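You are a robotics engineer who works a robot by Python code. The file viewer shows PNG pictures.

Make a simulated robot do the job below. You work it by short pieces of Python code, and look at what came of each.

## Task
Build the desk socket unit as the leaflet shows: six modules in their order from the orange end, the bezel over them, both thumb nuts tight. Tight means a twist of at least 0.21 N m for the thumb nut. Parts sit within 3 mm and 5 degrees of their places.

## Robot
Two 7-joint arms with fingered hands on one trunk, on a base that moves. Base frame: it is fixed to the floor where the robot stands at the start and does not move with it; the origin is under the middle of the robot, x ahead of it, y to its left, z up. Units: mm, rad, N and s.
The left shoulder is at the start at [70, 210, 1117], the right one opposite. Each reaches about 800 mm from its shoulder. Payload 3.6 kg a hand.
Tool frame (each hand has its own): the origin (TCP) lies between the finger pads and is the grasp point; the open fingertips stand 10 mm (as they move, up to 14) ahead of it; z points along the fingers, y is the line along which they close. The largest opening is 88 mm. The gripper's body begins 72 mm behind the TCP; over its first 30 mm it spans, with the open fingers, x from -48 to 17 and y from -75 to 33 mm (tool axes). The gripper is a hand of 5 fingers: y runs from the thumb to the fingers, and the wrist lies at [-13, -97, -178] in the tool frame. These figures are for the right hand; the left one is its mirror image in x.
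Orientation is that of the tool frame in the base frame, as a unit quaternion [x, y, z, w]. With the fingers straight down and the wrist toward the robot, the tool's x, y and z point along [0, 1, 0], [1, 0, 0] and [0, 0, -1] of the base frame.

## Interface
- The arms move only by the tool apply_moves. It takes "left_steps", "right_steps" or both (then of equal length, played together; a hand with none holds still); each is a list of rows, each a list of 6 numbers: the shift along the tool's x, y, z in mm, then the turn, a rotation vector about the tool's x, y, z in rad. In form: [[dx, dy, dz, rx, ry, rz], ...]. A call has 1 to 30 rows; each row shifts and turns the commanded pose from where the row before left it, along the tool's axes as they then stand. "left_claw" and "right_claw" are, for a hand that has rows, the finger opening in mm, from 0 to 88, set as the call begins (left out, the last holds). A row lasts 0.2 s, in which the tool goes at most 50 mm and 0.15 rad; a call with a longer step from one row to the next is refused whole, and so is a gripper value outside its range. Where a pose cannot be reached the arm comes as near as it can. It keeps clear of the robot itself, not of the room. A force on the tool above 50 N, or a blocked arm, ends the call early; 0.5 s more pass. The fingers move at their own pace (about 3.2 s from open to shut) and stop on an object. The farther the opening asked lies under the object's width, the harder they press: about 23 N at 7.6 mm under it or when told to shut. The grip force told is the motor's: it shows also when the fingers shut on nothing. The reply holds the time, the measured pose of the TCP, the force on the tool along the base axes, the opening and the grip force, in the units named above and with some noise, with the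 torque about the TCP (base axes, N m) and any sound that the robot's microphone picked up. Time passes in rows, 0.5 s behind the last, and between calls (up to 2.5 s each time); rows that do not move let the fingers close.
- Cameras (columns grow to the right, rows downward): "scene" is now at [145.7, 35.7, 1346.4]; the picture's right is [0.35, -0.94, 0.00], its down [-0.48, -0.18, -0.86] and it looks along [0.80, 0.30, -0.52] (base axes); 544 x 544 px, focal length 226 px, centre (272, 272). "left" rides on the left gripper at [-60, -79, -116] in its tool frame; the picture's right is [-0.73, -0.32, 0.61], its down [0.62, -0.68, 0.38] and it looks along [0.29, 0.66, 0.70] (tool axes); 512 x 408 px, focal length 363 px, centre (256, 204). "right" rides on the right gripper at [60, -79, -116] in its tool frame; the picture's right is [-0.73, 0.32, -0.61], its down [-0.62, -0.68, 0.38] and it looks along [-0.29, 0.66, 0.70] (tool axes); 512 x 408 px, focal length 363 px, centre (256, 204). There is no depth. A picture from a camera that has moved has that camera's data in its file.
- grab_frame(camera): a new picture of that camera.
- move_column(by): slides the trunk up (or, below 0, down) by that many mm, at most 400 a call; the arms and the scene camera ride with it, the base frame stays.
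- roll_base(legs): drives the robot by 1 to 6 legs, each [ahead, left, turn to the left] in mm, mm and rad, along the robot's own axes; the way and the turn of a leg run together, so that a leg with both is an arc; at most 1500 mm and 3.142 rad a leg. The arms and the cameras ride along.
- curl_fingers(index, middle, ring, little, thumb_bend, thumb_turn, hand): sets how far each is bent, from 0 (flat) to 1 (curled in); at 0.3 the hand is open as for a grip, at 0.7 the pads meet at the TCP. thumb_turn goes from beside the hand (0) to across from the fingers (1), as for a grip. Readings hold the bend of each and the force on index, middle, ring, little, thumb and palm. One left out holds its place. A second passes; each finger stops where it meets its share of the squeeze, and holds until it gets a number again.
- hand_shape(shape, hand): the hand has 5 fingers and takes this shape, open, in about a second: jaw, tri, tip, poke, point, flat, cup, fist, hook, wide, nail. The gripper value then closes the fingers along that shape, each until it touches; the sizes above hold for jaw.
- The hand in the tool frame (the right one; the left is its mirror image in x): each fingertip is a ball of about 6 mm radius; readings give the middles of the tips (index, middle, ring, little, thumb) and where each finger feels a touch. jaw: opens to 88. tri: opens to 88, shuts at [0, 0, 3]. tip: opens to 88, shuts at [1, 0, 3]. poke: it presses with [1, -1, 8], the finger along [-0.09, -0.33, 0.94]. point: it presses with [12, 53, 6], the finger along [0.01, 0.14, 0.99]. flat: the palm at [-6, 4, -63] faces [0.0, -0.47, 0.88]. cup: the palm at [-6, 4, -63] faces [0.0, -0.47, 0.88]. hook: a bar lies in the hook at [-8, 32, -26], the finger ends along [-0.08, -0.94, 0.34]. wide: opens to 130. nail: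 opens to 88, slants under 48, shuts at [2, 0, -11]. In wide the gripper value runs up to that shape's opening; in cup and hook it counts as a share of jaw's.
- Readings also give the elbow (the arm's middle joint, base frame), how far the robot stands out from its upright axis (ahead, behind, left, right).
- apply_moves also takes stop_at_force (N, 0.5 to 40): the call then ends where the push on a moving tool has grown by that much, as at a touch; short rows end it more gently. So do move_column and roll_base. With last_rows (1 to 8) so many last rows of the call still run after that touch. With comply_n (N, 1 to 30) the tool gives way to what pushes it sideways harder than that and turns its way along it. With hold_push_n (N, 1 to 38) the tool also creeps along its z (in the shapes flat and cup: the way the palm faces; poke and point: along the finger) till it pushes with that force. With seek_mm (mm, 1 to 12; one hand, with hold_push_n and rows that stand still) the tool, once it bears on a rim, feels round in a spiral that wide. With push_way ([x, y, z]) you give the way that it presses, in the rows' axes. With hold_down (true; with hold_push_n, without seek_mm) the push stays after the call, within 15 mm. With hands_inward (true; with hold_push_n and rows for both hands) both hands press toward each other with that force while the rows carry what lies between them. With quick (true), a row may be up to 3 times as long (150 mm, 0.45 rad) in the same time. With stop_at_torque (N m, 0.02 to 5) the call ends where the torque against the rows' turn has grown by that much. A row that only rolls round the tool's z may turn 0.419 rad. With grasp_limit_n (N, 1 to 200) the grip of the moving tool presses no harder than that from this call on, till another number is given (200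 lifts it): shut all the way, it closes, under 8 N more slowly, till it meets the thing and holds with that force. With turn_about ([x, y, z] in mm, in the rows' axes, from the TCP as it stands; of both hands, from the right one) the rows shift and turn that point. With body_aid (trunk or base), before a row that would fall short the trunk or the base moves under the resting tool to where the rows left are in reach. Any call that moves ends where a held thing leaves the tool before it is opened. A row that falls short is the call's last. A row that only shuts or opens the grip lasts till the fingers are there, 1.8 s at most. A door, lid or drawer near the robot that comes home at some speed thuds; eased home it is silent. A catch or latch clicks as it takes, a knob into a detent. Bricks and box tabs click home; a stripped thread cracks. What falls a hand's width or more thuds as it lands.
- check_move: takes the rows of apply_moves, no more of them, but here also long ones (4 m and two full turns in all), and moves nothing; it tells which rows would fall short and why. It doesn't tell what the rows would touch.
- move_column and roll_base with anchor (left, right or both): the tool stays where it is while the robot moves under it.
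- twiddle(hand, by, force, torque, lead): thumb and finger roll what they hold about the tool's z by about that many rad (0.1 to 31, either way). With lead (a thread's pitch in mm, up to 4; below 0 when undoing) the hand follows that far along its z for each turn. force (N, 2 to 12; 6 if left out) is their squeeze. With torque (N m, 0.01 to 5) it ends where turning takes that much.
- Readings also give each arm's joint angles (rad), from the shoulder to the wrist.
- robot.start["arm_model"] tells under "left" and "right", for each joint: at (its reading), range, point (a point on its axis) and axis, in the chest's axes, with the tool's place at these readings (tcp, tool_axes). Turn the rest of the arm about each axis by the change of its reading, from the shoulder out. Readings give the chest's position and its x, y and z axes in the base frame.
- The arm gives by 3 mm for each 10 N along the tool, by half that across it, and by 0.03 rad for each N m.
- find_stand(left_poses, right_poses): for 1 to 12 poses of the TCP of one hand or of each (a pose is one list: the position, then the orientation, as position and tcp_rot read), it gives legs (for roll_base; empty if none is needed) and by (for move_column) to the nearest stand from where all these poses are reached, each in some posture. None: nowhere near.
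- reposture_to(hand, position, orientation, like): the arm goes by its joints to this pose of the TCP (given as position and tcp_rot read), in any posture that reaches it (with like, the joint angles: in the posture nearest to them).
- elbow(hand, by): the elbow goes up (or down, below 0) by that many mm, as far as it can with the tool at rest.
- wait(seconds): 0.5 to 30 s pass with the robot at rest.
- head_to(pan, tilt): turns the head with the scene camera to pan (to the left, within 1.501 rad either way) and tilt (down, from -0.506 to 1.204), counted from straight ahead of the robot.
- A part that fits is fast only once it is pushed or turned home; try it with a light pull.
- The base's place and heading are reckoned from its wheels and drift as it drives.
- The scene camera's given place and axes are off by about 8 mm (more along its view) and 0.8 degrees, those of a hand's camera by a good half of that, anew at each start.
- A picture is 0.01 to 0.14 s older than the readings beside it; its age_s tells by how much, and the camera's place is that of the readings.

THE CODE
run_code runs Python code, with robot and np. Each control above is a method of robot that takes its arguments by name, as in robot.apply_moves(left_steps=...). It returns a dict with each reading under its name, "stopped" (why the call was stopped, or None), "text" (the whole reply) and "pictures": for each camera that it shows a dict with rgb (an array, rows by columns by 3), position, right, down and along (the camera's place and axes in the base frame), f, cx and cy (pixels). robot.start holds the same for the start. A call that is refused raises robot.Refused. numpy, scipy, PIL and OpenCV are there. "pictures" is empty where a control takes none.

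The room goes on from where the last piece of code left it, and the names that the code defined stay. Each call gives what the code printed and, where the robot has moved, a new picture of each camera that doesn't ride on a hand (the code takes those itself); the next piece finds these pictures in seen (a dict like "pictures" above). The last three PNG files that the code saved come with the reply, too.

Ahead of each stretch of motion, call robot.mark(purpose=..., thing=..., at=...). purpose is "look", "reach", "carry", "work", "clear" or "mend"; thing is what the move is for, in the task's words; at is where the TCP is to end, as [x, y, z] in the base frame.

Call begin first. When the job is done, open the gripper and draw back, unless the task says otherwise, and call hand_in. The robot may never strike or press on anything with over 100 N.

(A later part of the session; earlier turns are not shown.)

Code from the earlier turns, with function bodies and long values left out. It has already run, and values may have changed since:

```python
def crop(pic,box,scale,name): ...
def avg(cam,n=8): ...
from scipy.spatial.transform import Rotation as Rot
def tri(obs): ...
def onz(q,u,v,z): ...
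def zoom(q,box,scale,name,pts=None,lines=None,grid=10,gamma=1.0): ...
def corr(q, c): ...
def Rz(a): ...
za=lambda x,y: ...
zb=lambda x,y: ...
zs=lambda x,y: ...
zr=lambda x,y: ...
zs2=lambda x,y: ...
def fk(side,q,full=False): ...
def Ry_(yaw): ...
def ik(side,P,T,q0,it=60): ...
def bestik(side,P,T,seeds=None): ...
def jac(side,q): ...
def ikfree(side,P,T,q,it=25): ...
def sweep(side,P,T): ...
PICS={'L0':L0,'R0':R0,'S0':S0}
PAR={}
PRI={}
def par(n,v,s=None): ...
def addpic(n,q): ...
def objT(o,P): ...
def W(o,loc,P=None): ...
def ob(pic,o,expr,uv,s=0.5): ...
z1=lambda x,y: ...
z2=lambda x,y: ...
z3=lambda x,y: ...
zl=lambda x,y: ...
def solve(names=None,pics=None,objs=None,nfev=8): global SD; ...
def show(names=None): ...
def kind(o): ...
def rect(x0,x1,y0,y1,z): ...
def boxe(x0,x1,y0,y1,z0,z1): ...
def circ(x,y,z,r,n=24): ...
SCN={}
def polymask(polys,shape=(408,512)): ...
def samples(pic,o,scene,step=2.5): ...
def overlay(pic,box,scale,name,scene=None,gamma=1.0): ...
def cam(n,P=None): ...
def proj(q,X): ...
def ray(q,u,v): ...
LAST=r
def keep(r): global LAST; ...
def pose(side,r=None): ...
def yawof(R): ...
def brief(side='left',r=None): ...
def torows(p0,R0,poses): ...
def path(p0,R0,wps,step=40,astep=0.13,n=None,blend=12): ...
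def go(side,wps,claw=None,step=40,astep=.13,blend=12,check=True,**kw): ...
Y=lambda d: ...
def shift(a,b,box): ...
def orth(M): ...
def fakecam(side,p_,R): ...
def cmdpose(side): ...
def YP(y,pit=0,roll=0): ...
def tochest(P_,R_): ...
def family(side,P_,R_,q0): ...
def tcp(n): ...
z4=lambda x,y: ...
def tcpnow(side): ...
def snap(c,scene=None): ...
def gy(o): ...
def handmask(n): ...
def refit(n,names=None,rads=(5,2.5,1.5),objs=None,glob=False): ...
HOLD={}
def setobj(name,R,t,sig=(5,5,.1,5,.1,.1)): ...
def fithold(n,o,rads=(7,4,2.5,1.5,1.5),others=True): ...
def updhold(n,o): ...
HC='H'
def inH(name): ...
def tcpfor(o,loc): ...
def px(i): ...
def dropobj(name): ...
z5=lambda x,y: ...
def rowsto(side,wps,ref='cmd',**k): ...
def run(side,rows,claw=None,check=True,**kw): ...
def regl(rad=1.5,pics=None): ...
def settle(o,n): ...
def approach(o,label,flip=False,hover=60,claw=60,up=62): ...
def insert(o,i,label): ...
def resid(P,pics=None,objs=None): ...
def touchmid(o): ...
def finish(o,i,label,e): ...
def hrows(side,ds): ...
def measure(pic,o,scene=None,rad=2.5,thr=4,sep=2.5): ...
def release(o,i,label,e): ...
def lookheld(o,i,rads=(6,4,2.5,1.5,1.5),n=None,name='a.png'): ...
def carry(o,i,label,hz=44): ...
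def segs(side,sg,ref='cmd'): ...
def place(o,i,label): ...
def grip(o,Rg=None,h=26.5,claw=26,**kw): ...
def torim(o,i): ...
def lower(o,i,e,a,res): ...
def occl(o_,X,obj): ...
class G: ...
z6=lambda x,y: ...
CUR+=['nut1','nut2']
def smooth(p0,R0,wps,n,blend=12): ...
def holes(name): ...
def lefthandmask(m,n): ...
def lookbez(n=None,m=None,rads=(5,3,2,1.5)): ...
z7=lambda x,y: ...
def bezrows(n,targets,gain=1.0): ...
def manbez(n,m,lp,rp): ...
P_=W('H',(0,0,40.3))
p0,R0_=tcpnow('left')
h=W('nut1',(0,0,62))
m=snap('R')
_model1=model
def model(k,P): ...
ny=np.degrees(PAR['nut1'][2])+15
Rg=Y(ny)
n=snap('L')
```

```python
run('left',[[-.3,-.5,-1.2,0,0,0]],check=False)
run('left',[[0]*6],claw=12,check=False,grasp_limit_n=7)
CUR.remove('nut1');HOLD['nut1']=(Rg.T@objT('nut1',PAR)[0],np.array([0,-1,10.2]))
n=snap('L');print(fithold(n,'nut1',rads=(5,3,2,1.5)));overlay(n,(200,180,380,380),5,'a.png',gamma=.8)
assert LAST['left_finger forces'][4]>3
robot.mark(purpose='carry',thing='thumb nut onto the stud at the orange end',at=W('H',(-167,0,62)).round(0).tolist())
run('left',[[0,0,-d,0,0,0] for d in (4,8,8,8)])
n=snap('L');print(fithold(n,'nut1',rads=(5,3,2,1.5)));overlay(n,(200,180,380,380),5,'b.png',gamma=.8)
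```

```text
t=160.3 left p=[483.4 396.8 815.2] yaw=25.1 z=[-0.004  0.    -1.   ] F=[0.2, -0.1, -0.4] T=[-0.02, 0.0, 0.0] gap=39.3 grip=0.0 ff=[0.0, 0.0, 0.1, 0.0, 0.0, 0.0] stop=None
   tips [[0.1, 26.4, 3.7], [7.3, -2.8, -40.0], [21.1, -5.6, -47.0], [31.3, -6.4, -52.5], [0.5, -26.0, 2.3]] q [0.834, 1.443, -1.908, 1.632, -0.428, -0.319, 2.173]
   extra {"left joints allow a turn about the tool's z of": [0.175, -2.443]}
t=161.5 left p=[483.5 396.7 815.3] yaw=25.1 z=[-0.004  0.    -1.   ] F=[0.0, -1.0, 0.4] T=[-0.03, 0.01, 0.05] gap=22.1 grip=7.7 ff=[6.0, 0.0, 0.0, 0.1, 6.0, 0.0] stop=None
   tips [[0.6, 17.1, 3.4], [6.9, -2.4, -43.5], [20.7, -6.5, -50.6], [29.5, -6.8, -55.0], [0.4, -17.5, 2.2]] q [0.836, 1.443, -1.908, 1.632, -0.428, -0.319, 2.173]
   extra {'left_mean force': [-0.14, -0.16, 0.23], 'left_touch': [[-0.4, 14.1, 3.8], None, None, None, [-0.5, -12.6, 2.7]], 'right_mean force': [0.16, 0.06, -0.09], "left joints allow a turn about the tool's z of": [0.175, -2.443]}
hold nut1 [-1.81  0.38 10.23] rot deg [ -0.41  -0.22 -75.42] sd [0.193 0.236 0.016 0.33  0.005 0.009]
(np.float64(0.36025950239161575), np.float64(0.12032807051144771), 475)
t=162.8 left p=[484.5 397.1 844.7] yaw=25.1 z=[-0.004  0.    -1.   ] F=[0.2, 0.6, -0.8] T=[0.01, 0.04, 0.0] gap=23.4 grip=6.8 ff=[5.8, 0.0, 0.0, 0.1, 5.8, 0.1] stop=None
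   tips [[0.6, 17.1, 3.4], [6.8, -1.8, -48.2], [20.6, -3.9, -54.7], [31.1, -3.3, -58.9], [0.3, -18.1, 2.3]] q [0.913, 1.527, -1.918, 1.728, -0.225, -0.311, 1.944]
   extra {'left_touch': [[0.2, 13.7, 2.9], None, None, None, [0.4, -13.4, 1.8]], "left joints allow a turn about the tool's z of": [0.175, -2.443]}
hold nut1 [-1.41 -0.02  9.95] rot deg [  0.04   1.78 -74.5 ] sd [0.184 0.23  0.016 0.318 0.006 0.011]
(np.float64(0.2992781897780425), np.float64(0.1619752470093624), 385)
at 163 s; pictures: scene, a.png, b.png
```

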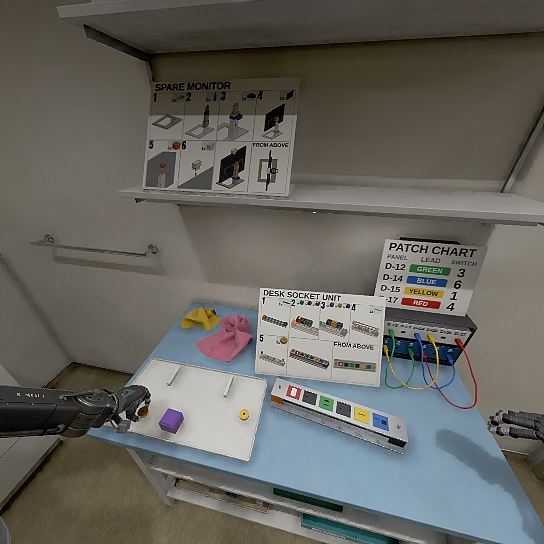

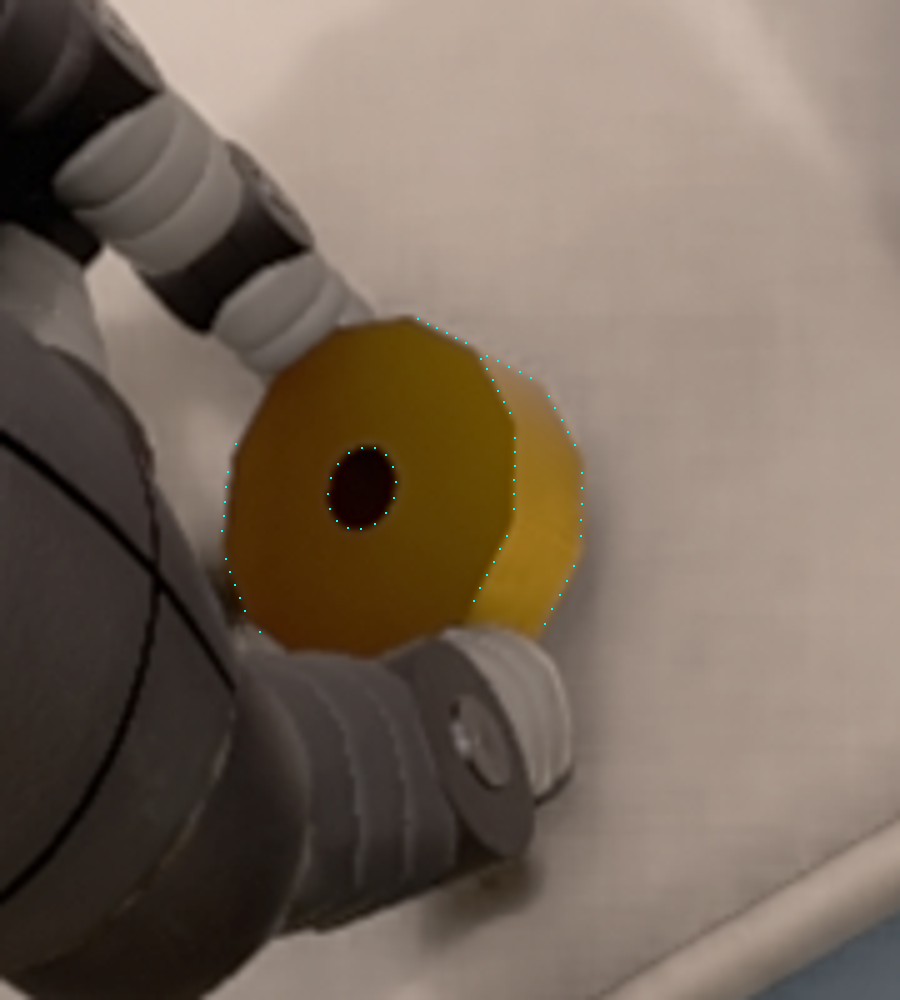

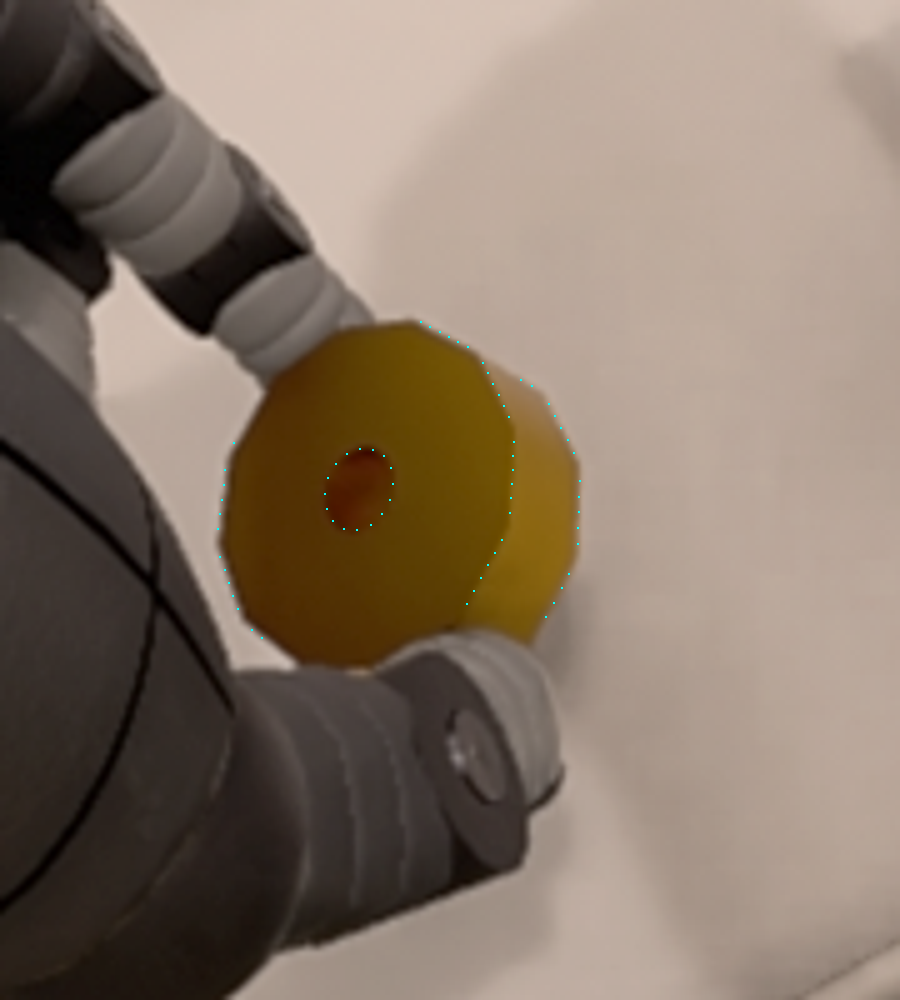

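```python
def nuttcp(o,loc,yaw,level=1.0):
    R=Y(yaw);ax=R@HOLD[o][0][:,2];rv=np.cross(ax,[0,0,1.])*level;R=Rot.from_rotvec(rv).as_matrix()@R
    return W(HC,loc)-R@HOLD[o][1],R
def looknut(o,sx,rads=(5,3,2,1.5),n=None):
    n=n or snap('L',[HC,BC]+[s for s in CUR if s.startswith('red_in')]);res=fithold(n,o,rads=rads);Rh,th=objT(HC,PAR);R,t=objT(o+'_'+n,PAR)
    e=Rh.T@(t-th)-[sx*PAR['xs'][0],0,0];ax=np.degrees(Rh.T@R[:,2])[:2];top=Rh.T@(W(o+'_'+n,(0,0,PAR['nh'][0]))-th)-[sx*PAR['xs'][0],0,0]
    print('  NUT',n,np.round(res,2),'base',e,'top',top,'lean',ax,'yaw',np.degrees(PAR[o+'_'+n][2]).round(1),'tcp',Rh.T@(tcp(n)[0]-th)-[sx*PAR['xs'][0],0,0],'true-cmd',Rh.T@(tcp(n)[0]-cmdpose('left')))
    overlay(n,(180,120,480,408),4,'a.png',gamma=.8);return n,e,ax
BC='bez_in'
T1=nuttcp('nut1',(-167,0,62),20,0);p0=cmdpose('left');R0_=pose('left')[1]
r=run('left',torows(p0,R0_,smooth(p0,R0_,[(np.r_[p0[:2],880],R0_),(np.r_[T1[0][:2],900],T1[1]),T1],22,blend=8)));assert not r['stopped']
n,e,ax=looknut('nut1',-1)
m=snap('R',SCN[n]);lefthandmask(m,n);print(refit(m,objs=[HC,BC],rads=(2.5,1.5)));overlay(m,(115,0,200,70),12,'b.png')
```

```text
t=167.9 left p=[769.2 121.9 878.3] yaw=20.4 z=[ 0.  0. -1.] F=[-0.3, -0.2, -2.0] T=[0.02, 0.02, 0.0] gap=23.5 grip=7.2 ff=[5.7, 0.1, 0.0, 0.1, 5.7, 0.0] stop=None
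   tips [[0.6, 17.1, 3.4], [6.8, -1.8, -48.2], [22.3, -4.3, -55.1], [31.1, -3.3, -58.9], [-0.3, -17.9, 1.5]] q [1.051, 0.654, -1.641, 1.6, 0.429, -1.026, 1.447]
   extra {'left_touch': [[-0.7, 13.5, 2.9], None, None, None, [-1.2, -13.9, 2.1]], "left joints allow a turn about the tool's z of": [0.698, -1.745]}
hold nut1 [-1.84 -0.03 10.11] rot deg [  0.08   1.86 -76.63] sd [0.19  0.223 0.016 0.306 0.006 0.011]
  NUT L56 [  0.69   0.3  708.  ] base [ 0.349 -0.569 60.692] top [ 0.638 -0.328 73.27 ] lean [1.316 1.094] yaw 6.9 tcp [-1.473 -0.694 70.806] true-cmd [ 0.578 -0.893 -1.626]
(np.float64(0.7402501487741014), np.float64(0.2833025495495121), 1080)
at 168 s; pictures: scene, a.png, b.png
```

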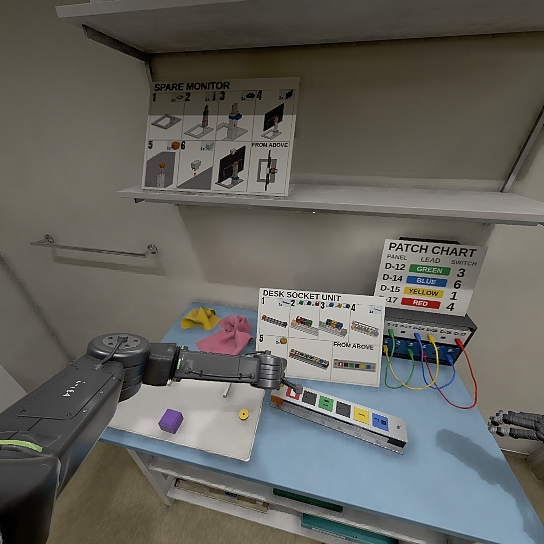

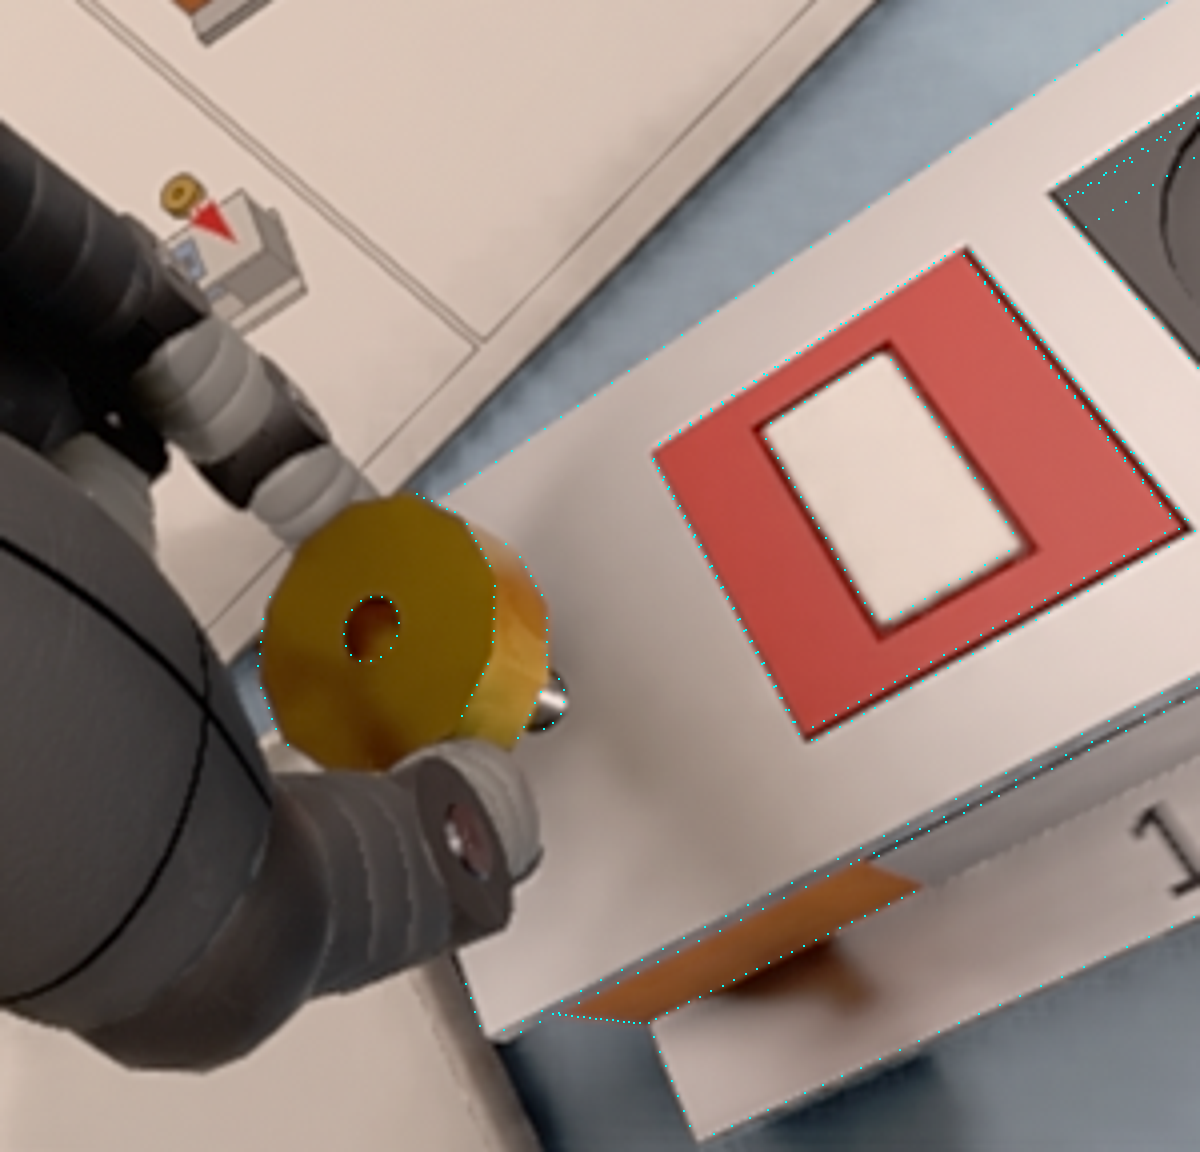

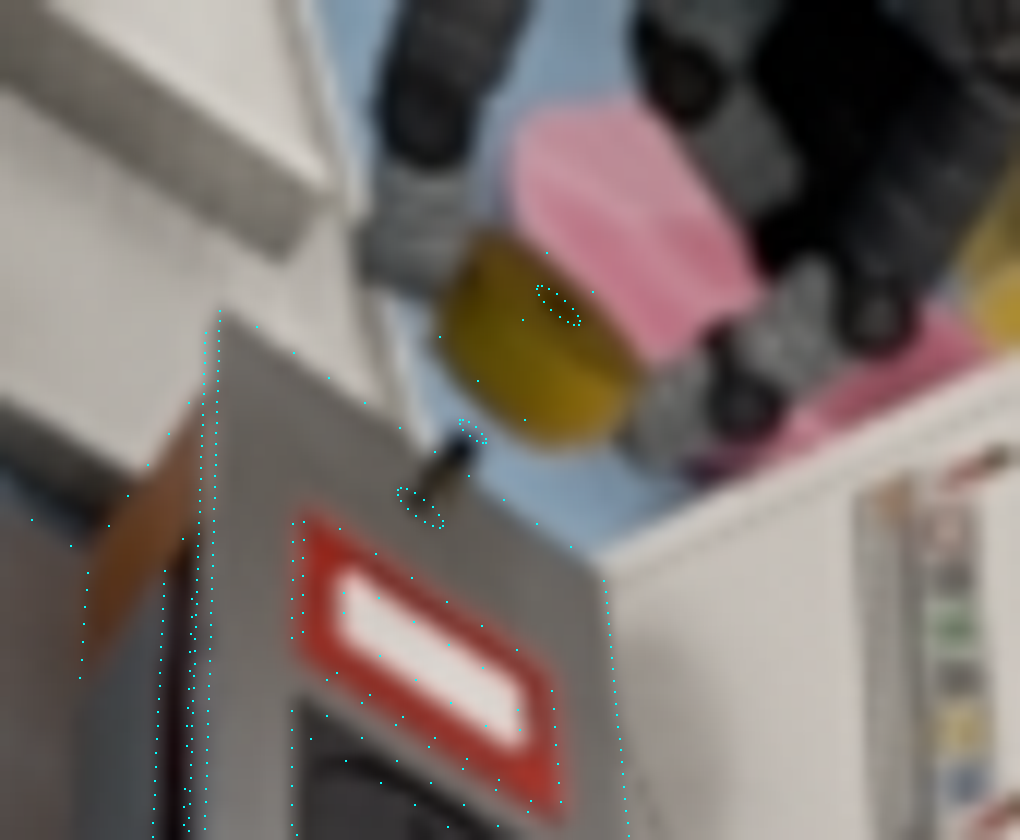

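```python
run('left',hrows('left',[(-.2,.2,-2.5),(0,0,-2.5)]+[(0,0,-1.2)]*6),stop_at_force=2)
n,e,ax=looknut('nut1',-1)
m=snap('R',SCN[n]);lefthandmask(m,n);print(refit(m,objs=[HC,BC],rads=(2.5,1.5)));overlay(m,(115,0,200,70),12,'b.png')
```

```text
t=169.9 left p=[771.  122.7 865.3] yaw=20.4 z=[ 0.  0. -1.] F=[-0.6, 0.0, -0.1] T=[0.04, 0.0, 0.03] gap=23.4 grip=6.7 ff=[5.6, 0.0, 0.1, 0.0, 6.0, 0.1] stop=None
   tips [[0.6, 17.1, 3.4], [6.8, -1.8, -48.2], [22.3, -4.3, -55.1], [31.1, -3.3, -58.9], [0.1, -17.7, 2.4]] q [1.03, 0.637, -1.641, 1.56, 0.412, -1.0, 1.45]
   extra {'left_touch': [[-0.1, 13.1, 3.4], None, None, None, [-0.2, -13.2, 2.1]], "left joints allow a turn about the tool's z of": [0.698, -1.745]}
hold nut1 [-1.79 -0.55  9.75] rot deg [  0.5    2.06 -75.65] sd [0.185 0.238 0.016 0.312 0.006 0.011]
  NUT L57 [  0.78   0.3  715.  ] base [ 0.281  0.25  49.108] top [ 0.545  0.594 61.685] lean [1.199 1.566] yaw 6.0 tcp [-1.529  0.659 58.857] true-cmd [ 0.768  0.191 -1.755]
(np.float64(0.7909445413248727), np.float64(0.27902780773656166), 1060)
at 170 s; pictures: scene, a.png, b.png
```

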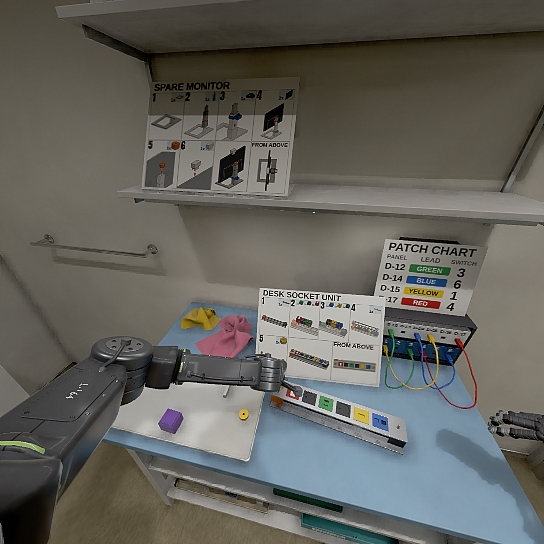

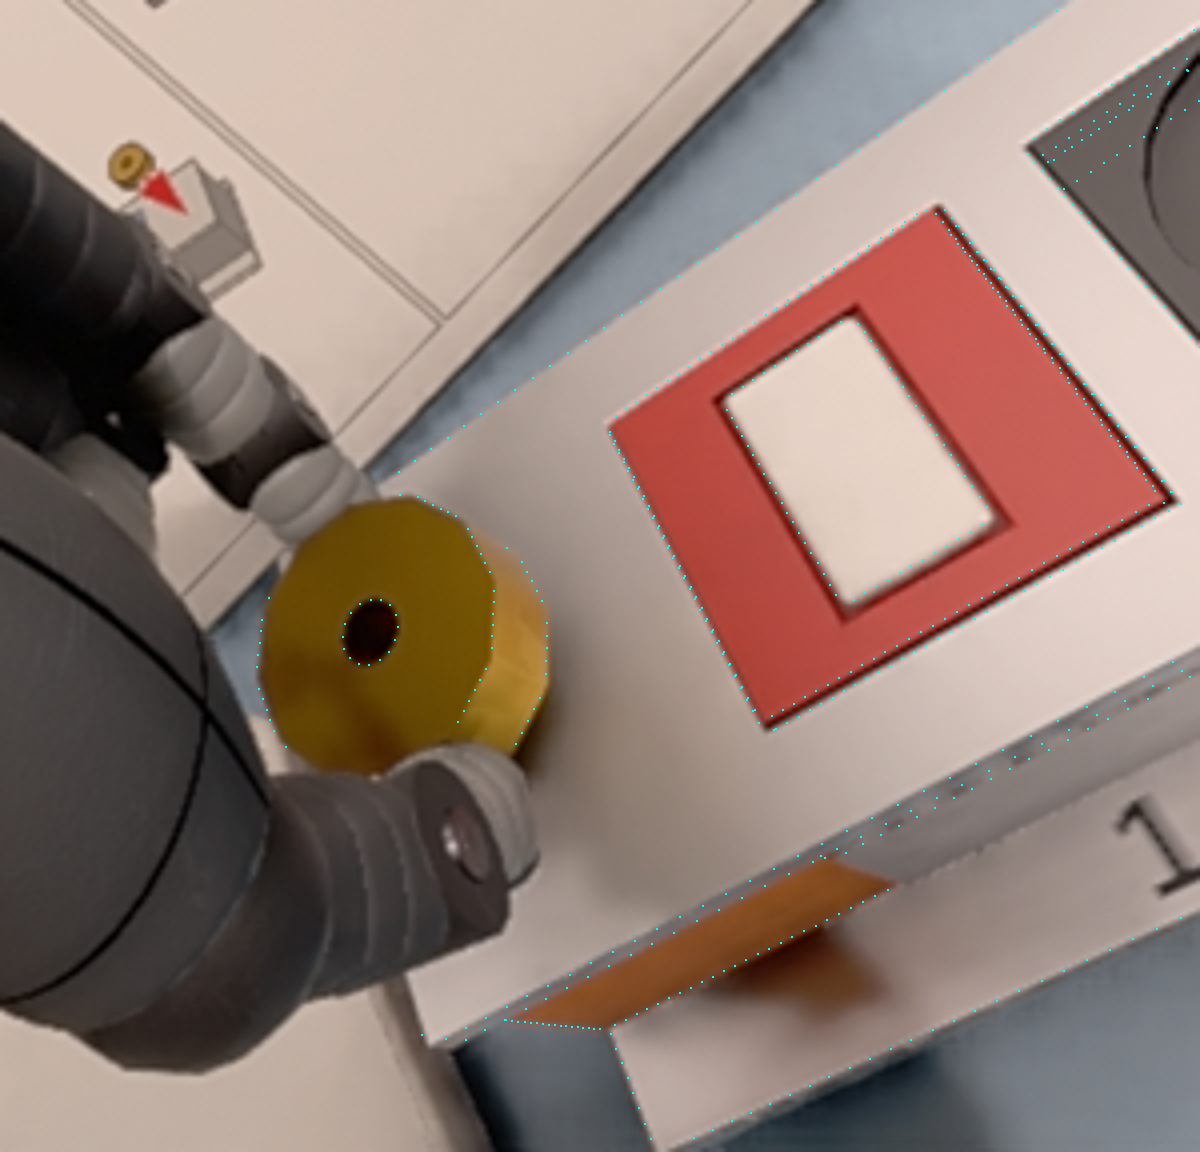

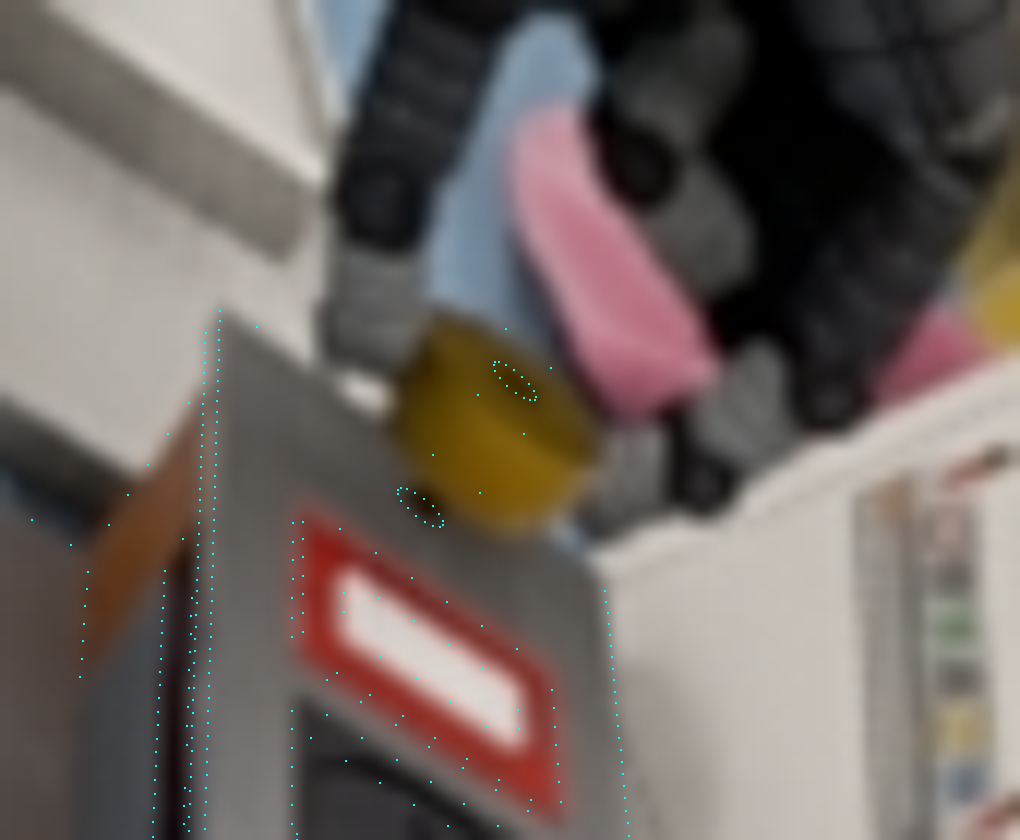

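```python
run('left',hrows('left',[(0,0,-1.0)]*9),stop_at_force=2)
n,e,ax=looknut('nut1',-1)
```

```text
t=171.6 left p=[770.5 123.2 862.9] yaw=20.4 z=[ 0.  0. -1.] F=[0.6, 0.5, 0.4] T=[-0.02, 0.01, -0.02] gap=24.6 grip=7.4 ff=[6.4, 0.0, 0.0, 0.1, 6.1, 0.0] stop=stopped in row 6 (left hand): the force on the tool changed by as much as was asked; the commanded pose now lies on the row's line, as far along as the tool got
   tips [[-1.6, 16.2, 2.5], [6.8, -1.8, -48.2], [22.3, -4.3, -55.1], [31.1, -3.3, -58.9], [0.4, -19.2, 1.5]] q [1.023, 0.634, -1.639, 1.552, 0.405, -0.997, 1.452]
   extra {'left_touch': [[-0.9, 13.1, 3.7], None, None, None, [1.1, -14.0, 2.1]], "left joints allow a turn about the tool's z of": [0.698, -1.745], 'stopped in row 6 (left hand)': "the force on the tool changed by as much as was asked; the commanded pose now lies on the row's line, as far along as the tool got"}
hold nut1 [-1.45 -0.82  9.48] rot deg [  0.34   0.14 -71.38] sd [0.196 0.252 0.018 0.336 0.006 0.011]
  NUT L58 [  0.84   0.31 717.  ] base [ 0.119 -0.215 45.928] top [ 0.126 -0.168 58.512] lean [0.033 0.216] yaw 1.7 tcp [-1.359  0.485 55.412] true-cmd [ 1.327  0.198 -0.84 ]
at 172 s; pictures: scene, a.png
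```

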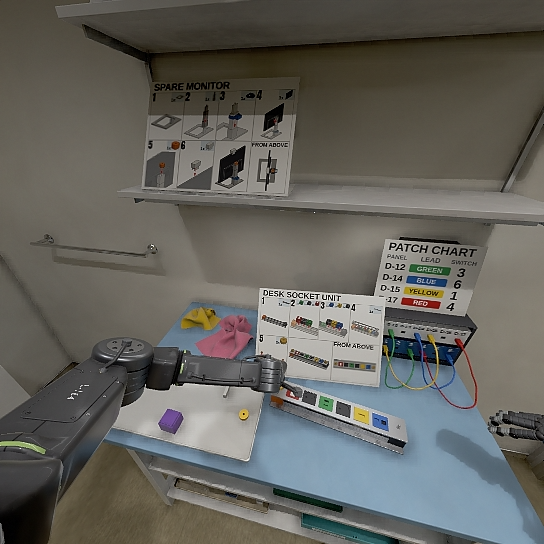

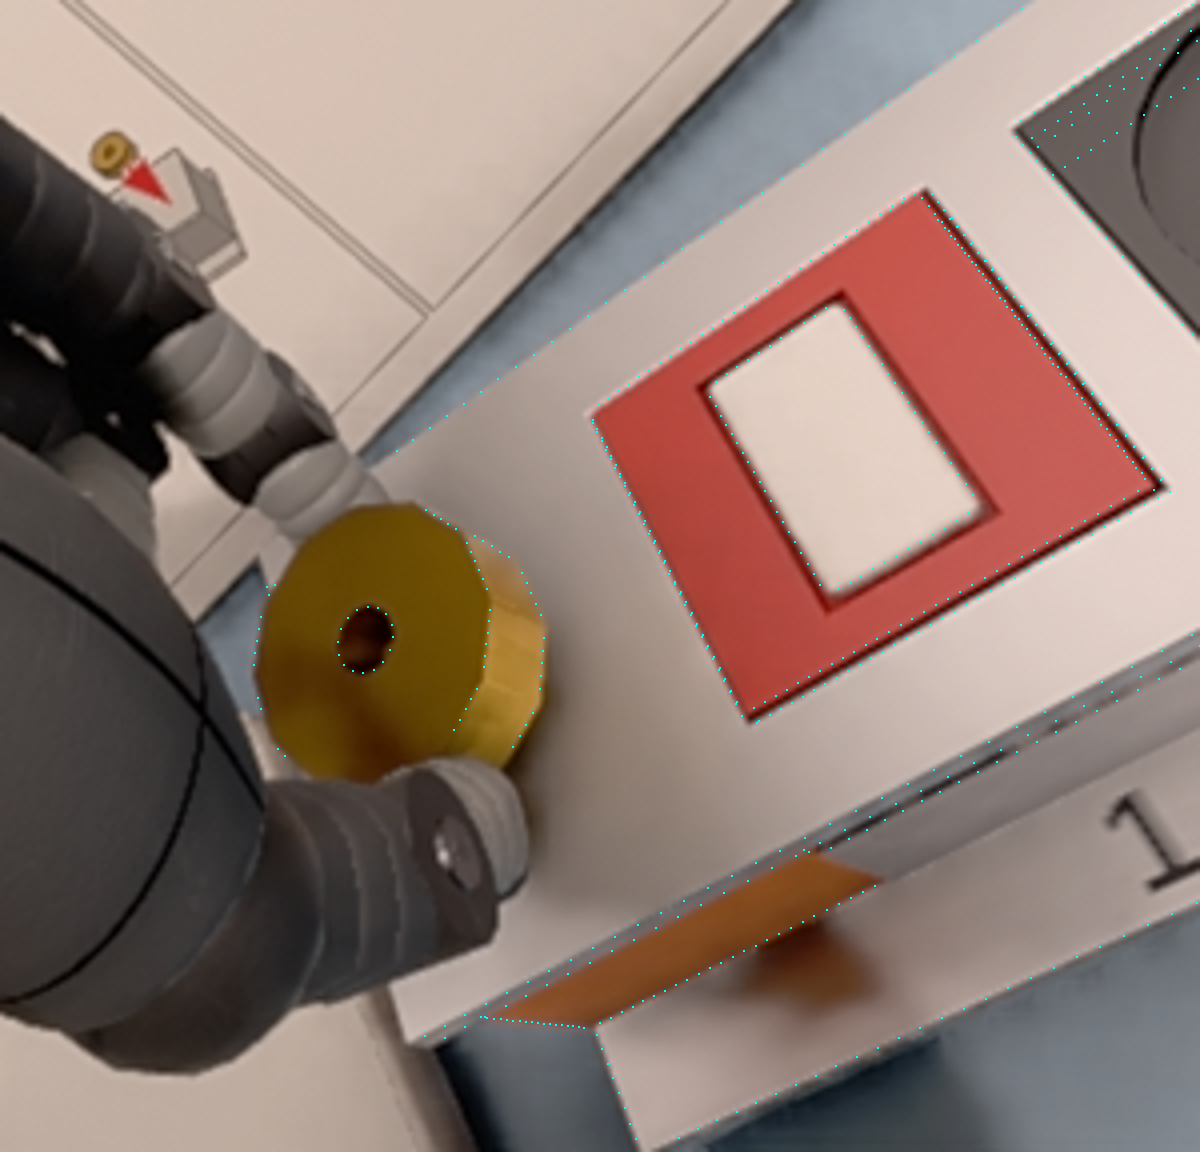

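```python
robot.mark(purpose='work',thing='thumb nut at the orange end, screwed down',at=W('H',(-167,0,51)).round(0).tolist())
r=keep(robot.twiddle(hand='left',by=6.28,force=6,torque=0.12,lead=1.0));brief()
def looknut(o,sx,rads=(5,3,2,1.5),n=None,z=None):
    n=n or snap('L',[HC,BC]+[s for s in CUR if s.endswith('_in') and kind(s) in('red','mod')]);Rh,th=objT(HC,PAR)
    if z is not None:
        refit(n,objs=[HC,BC],rads=(5,3,2));p_,R=tcp(n);HOLD[o]=(R.T,R.T@(W(HC,(sx*PAR['xs'][0],0,z))-p_))
    res=fithold(n,o,rads=rads);R,t=objT(o+'_'+n,PAR)
    e=Rh.T@(t-th)-[sx*PAR['xs'][0],0,0];ax=np.degrees(Rh.T@R[:,2])[:2];tw=W(o+'_'+n,(0,0,PAR['nh'][0]));top=Rh.T@(tw-th)-[sx*PAR['xs'][0],0,0]
    d=Rh.T@(tw-cam(n)['position']);zax=top[2]-d[2]*(top[:2]@d[:2])/(d[:2]@d[:2])
    print('  NUT',n,np.round(res,2),'base',e,'top',top,'top on axis',round(zax,2),'lean',ax,'yaw',(np.degrees(PAR[o+'_'+n][2])%30).round(1),'tcp',Rh.T@(tcp(n)[0]-th)-[sx*PAR['xs'][0],0,0],'true-cmd',Rh.T@(tcp(n)[0]-cmdpose('left')),'e',PAR['e'+n])
    overlay(n,(180,120,480,408),4,'a.png',gamma=.8);return n,e,ax
n,e,ax=looknut('nut1',-1,z=44.5)
```

```text
t=196.0 left p=[771.8 122.3 862. ] yaw=20.4 z=[ 0.  0. -1.] F=[-0.2, -0.2, -0.4] T=[-0.03, -0.03, -0.03] gap=33.6 grip=0.0 ff=[0.0, 0.0, 0.1, 0.0, 0.0, 0.0] stop=None
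   tips [[-1.3, 20.3, 3.2], [7.2, -1.8, -42.8], [21.2, -4.9, -50.0], [31.6, -5.8, -55.5], [0.9, -22.2, 1.7]] q [1.021, 0.632, -1.639, 1.546, 0.405, -0.993, 1.452]
   extra {'fingers rolled': 6.248, 'strokes': 12}
hold nut1 [-1.31 -0.97  9.91] rot deg [  0.4    0.49 -62.09] sd [0.168 0.235 0.017 0.305 0.006 0.01 ]
  NUT L59 [  0.77   0.32 781.  ] base [ 0.122 -0.22  44.628] top [ 0.197 -0.111 57.212] top on axis 56.94 lean [0.343 0.497] yaw 22.4 tcp [-1.225  0.636 54.547] true-cmd [ 0.986  0.052 -0.665] e [ 0.216  0.699  0.515  0.001 -0.001  0.001]
at 196 s; pictures: scene, a.png
```

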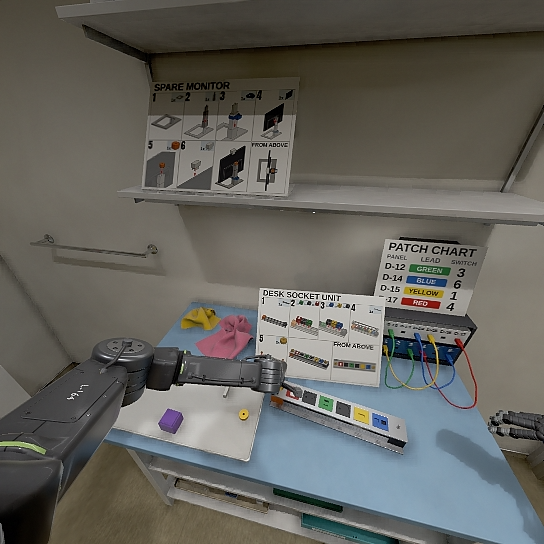

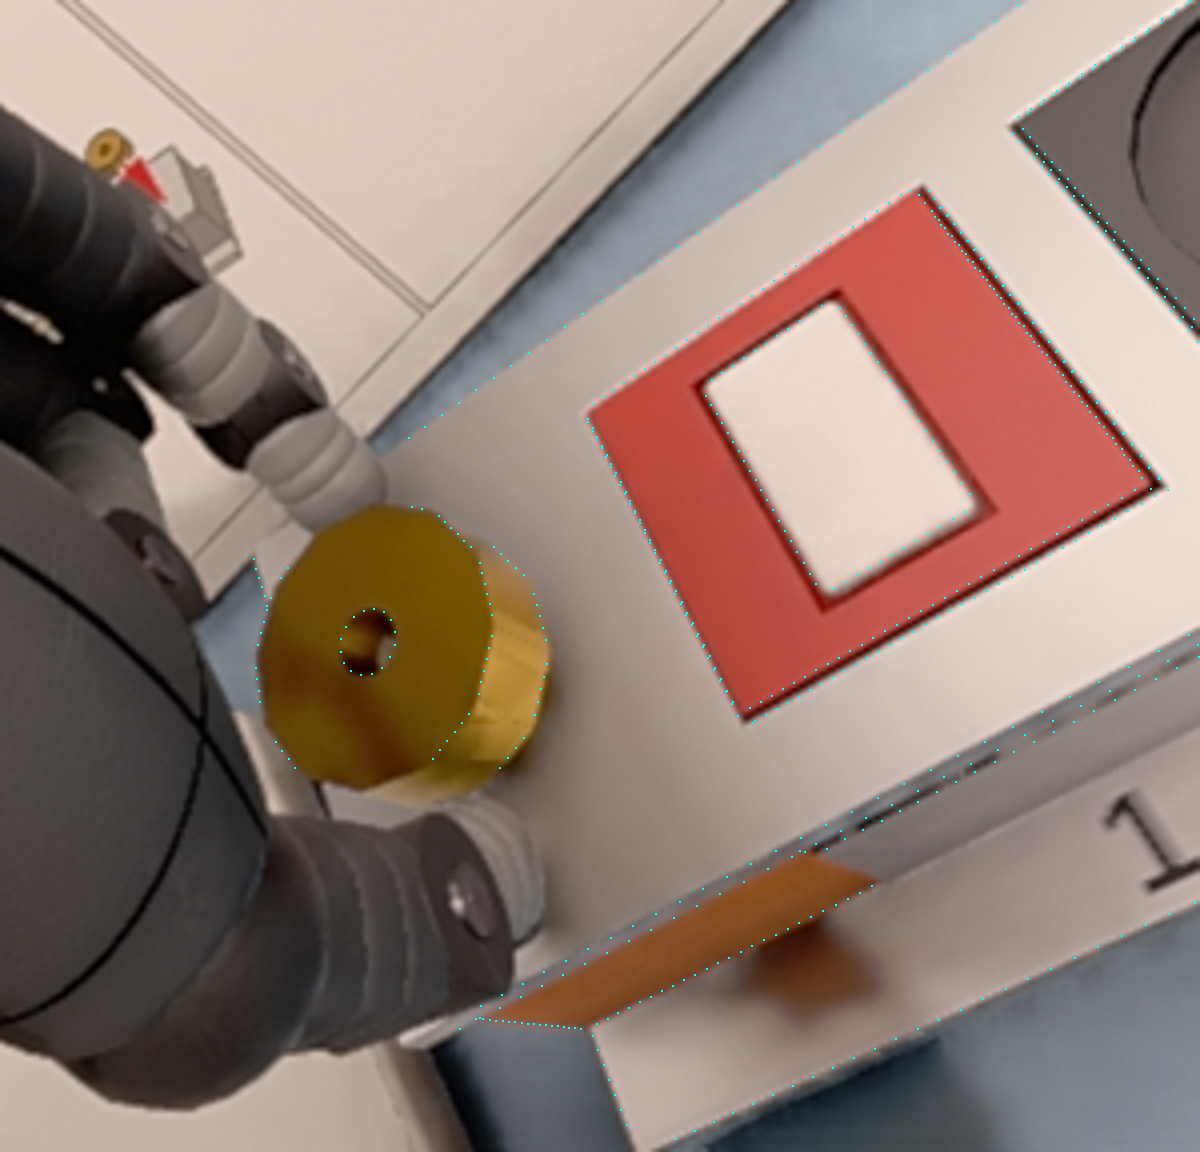

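```python
r=keep(robot.twiddle(hand='left',by=22,force=6,torque=0.10,lead=1.1));brief();print(r['text'][-400:])
n,e,ax=looknut('nut1',-1,z=41.5)
```

```text
t=267.1 left p=[770.  121.8 859.2] yaw=45.4 z=[ 0.004  0.009 -1.   ] F=[0.3, -0.1, 1.1] T=[-0.02, 0.0, 0.0] gap=34.0 grip=0.1 ff=[0.0, 0.0, 0.0, 0.0, 1.4, 0.0] stop=the twist at the wrist rose to the torque asked for
   tips [[-0.6, 22.7, 2.9], [7.1, -2.1, -49.4], [20.2, -3.9, -55.2], [31.0, -4.8, -60.1], [-3.5, -24.3, 2.7]] q [1.299, 0.435, -2.068, 1.473, 0.62, -1.168, 2.07]
   extra {'left_mean force': [0.26, 0.35, 1.88], 'left_touch': [None, None, None, None, [-5.8, -27.3, 9.9]], 'right_mean force': [-0.12, -0.01, -0.19], 'fingers rolled': 15.027, 'strokes': 26}
.3, 1245.9]
trunk travel left (down, up): [-838.0, 102.0]
robot x, y, heading: [273.3, -165.2, 0.262]
stands out: [596.0, 267.0, 392.0, 564.0]
chest position: [278.1, -168.6, 1303.2]
chest axes: [[0.9653, 0.2611, -0.0029], [-0.2611, 0.9653, 0.0011], [0.0031, -0.0003, 1.0]]
head pan, tilt: [0.356, 0.541]
fingers rolled: 15.027
strokes: 26
stopped: the twist at the wrist rose to the torque asked for
hold nut1 [-0.66  0.11  9.41] rot deg [  0.64   0.22 -55.55] sd [0.137 0.268 0.016 0.309 0.005 0.01 ]
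  NUT L60 [  0.84   0.27 648.  ] base [ 0.077 -0.014 41.808] top [ 0.076  0.022 54.392] top on axis 54.32 lean [-0.004  0.165] yaw 11.0 tcp [-0.378 -0.487 51.218] true-cmd [ 1.006  0.277 -1.038] e [ 0.705  0.22   0.297 -0.     0.     0.001]
at 267 s; pictures: scene, a.png
```

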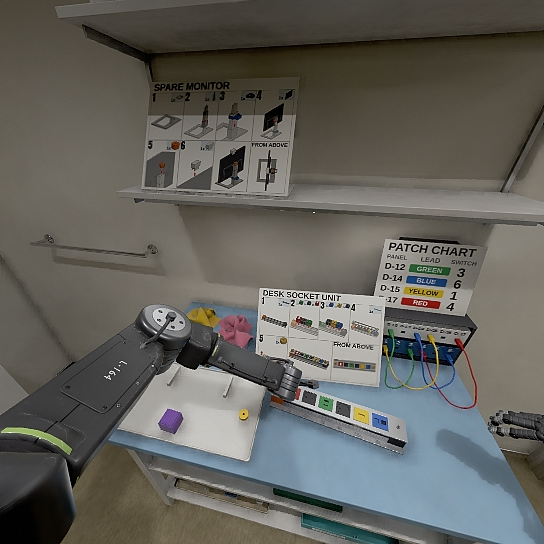

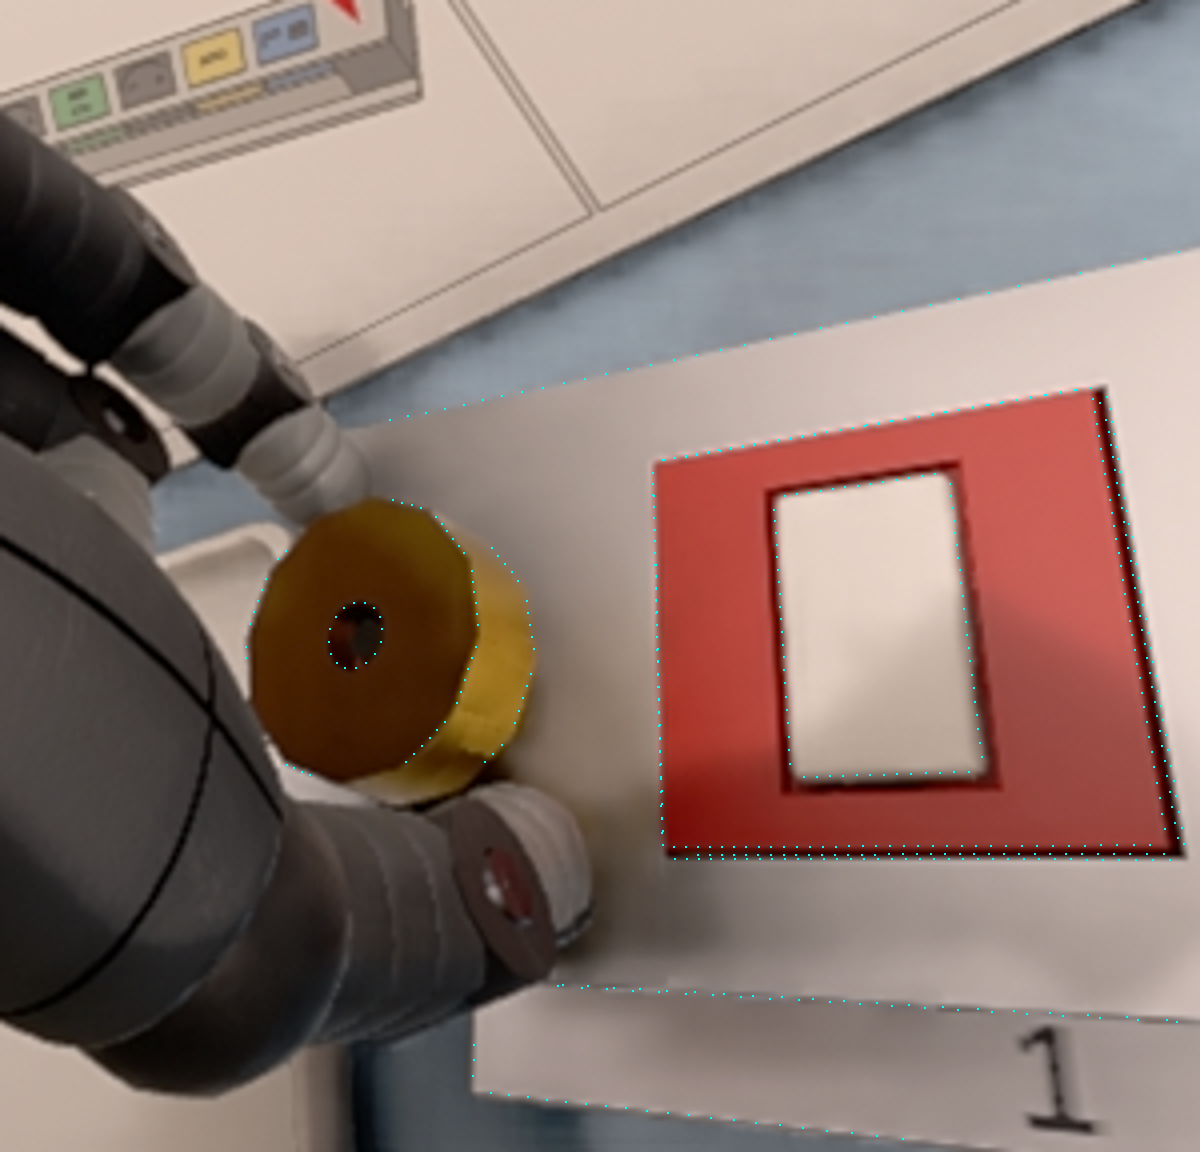

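```python
run('left',[[-.5,.2,-1.3,0,0,0]],check=False)
run('left',[[0]*6],claw=10,check=False,grasp_limit_n=22)
run('left',[[0,0,0,0,0,.035]]*20,stop_at_torque=.3)
n,e,ax=looknut('nut1',-1,z=41.8)
```

```text
t=267.9 left p=[770.  122.3 860.7] yaw=45.4 z=[ 0.005  0.011 -1.   ] F=[-0.2, 0.6, 0.2] T=[-0.03, 0.01, -0.04] gap=33.3 grip=0.1 ff=[0.1, 0.0, 0.0, 0.0, 0.1, 0.0] stop=None
   tips [[0.3, 22.2, 2.7], [7.5, -3.3, -45.9], [20.7, -4.7, -52.4], [30.7, -5.4, -57.7], [-1.5, -23.0, 3.6]] q [1.3, 0.436, -2.068, 1.478, 0.62, -1.173, 2.07]
   extra {"left joints allow a turn about the tool's z of": [2.618, -1.222]}
t=269.1 left p=[769.8 122.6 860.6] yaw=45.5 z=[ 0.005  0.011 -1.   ] F=[-2.1, -0.2, 0.2] T=[0.01, -0.01, 0.1] gap=20.7 grip=22.0 ff=[19.6, 0.1, 0.1, 0.0, 20.7, 0.0] stop=None
   tips [[-0.7, 17.2, 2.9], [6.8, -3.5, -45.3], [19.9, -5.5, -50.6], [30.0, -7.0, -55.5], [-0.7, -17.0, 1.7]] q [1.3, 0.436, -2.068, 1.477, 0.62, -1.173, 2.072]
   extra {'left_mean force': [-0.36, 0.1, -0.02], 'left_touch': [[-1.7, 14.0, 2.5], None, None, None, [-0.2, -13.2, 1.4]], 'right_mean force': [0.13, -0.17, -0.21], "left joints allow a turn about the tool's z of": [2.618, -1.222]}
t=274.6 left p=[770.2 122.4 860.9] yaw=5.6 z=[ 0.005  0.014 -1.   ] F=[1.1, 0.2, 0.5] T=[0.01, 0.01, 0.26] gap=20.4 grip=22.0 ff=[21.2, 0.0, 0.0, 0.1, 21.0, 0.0] stop=None
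   tips [[-0.7, 17.2, 2.9], [6.9, -1.4, -48.7], [20.7, -4.2, -55.1], [30.8, -5.0, -59.3], [-0.7, -17.0, 1.7]] q [1.365, 0.579, -2.168, 1.546, 0.443, -0.67, 1.614]
   extra {'left_touch': [[-2.3, 14.3, 3.0], None, None, None, [-0.5, -13.4, 2.1]], "left joints allow a turn about the tool's z of": [0.698, -2.094]}
hold nut1 [-0.51  0.2  10.74] rot deg [  1.04  -0.2  -81.41] sd [0.314 0.226 0.02  0.385 0.007 0.012]
  NUT L61 [  0.71   0.4  875.  ] base [ 0.118 -0.317 42.051] top [ 0.136 -0.276 54.635] top on axis 54.26 lean [0.082 0.189] yaw 27.0 tcp [-0.289 -0.52  52.8  ] true-cmd [ 0.693 -0.632 -0.251] e [ 1.01   0.034  0.005  0.    -0.001  0.   ]
at 275 s; pictures: scene, a.png
```

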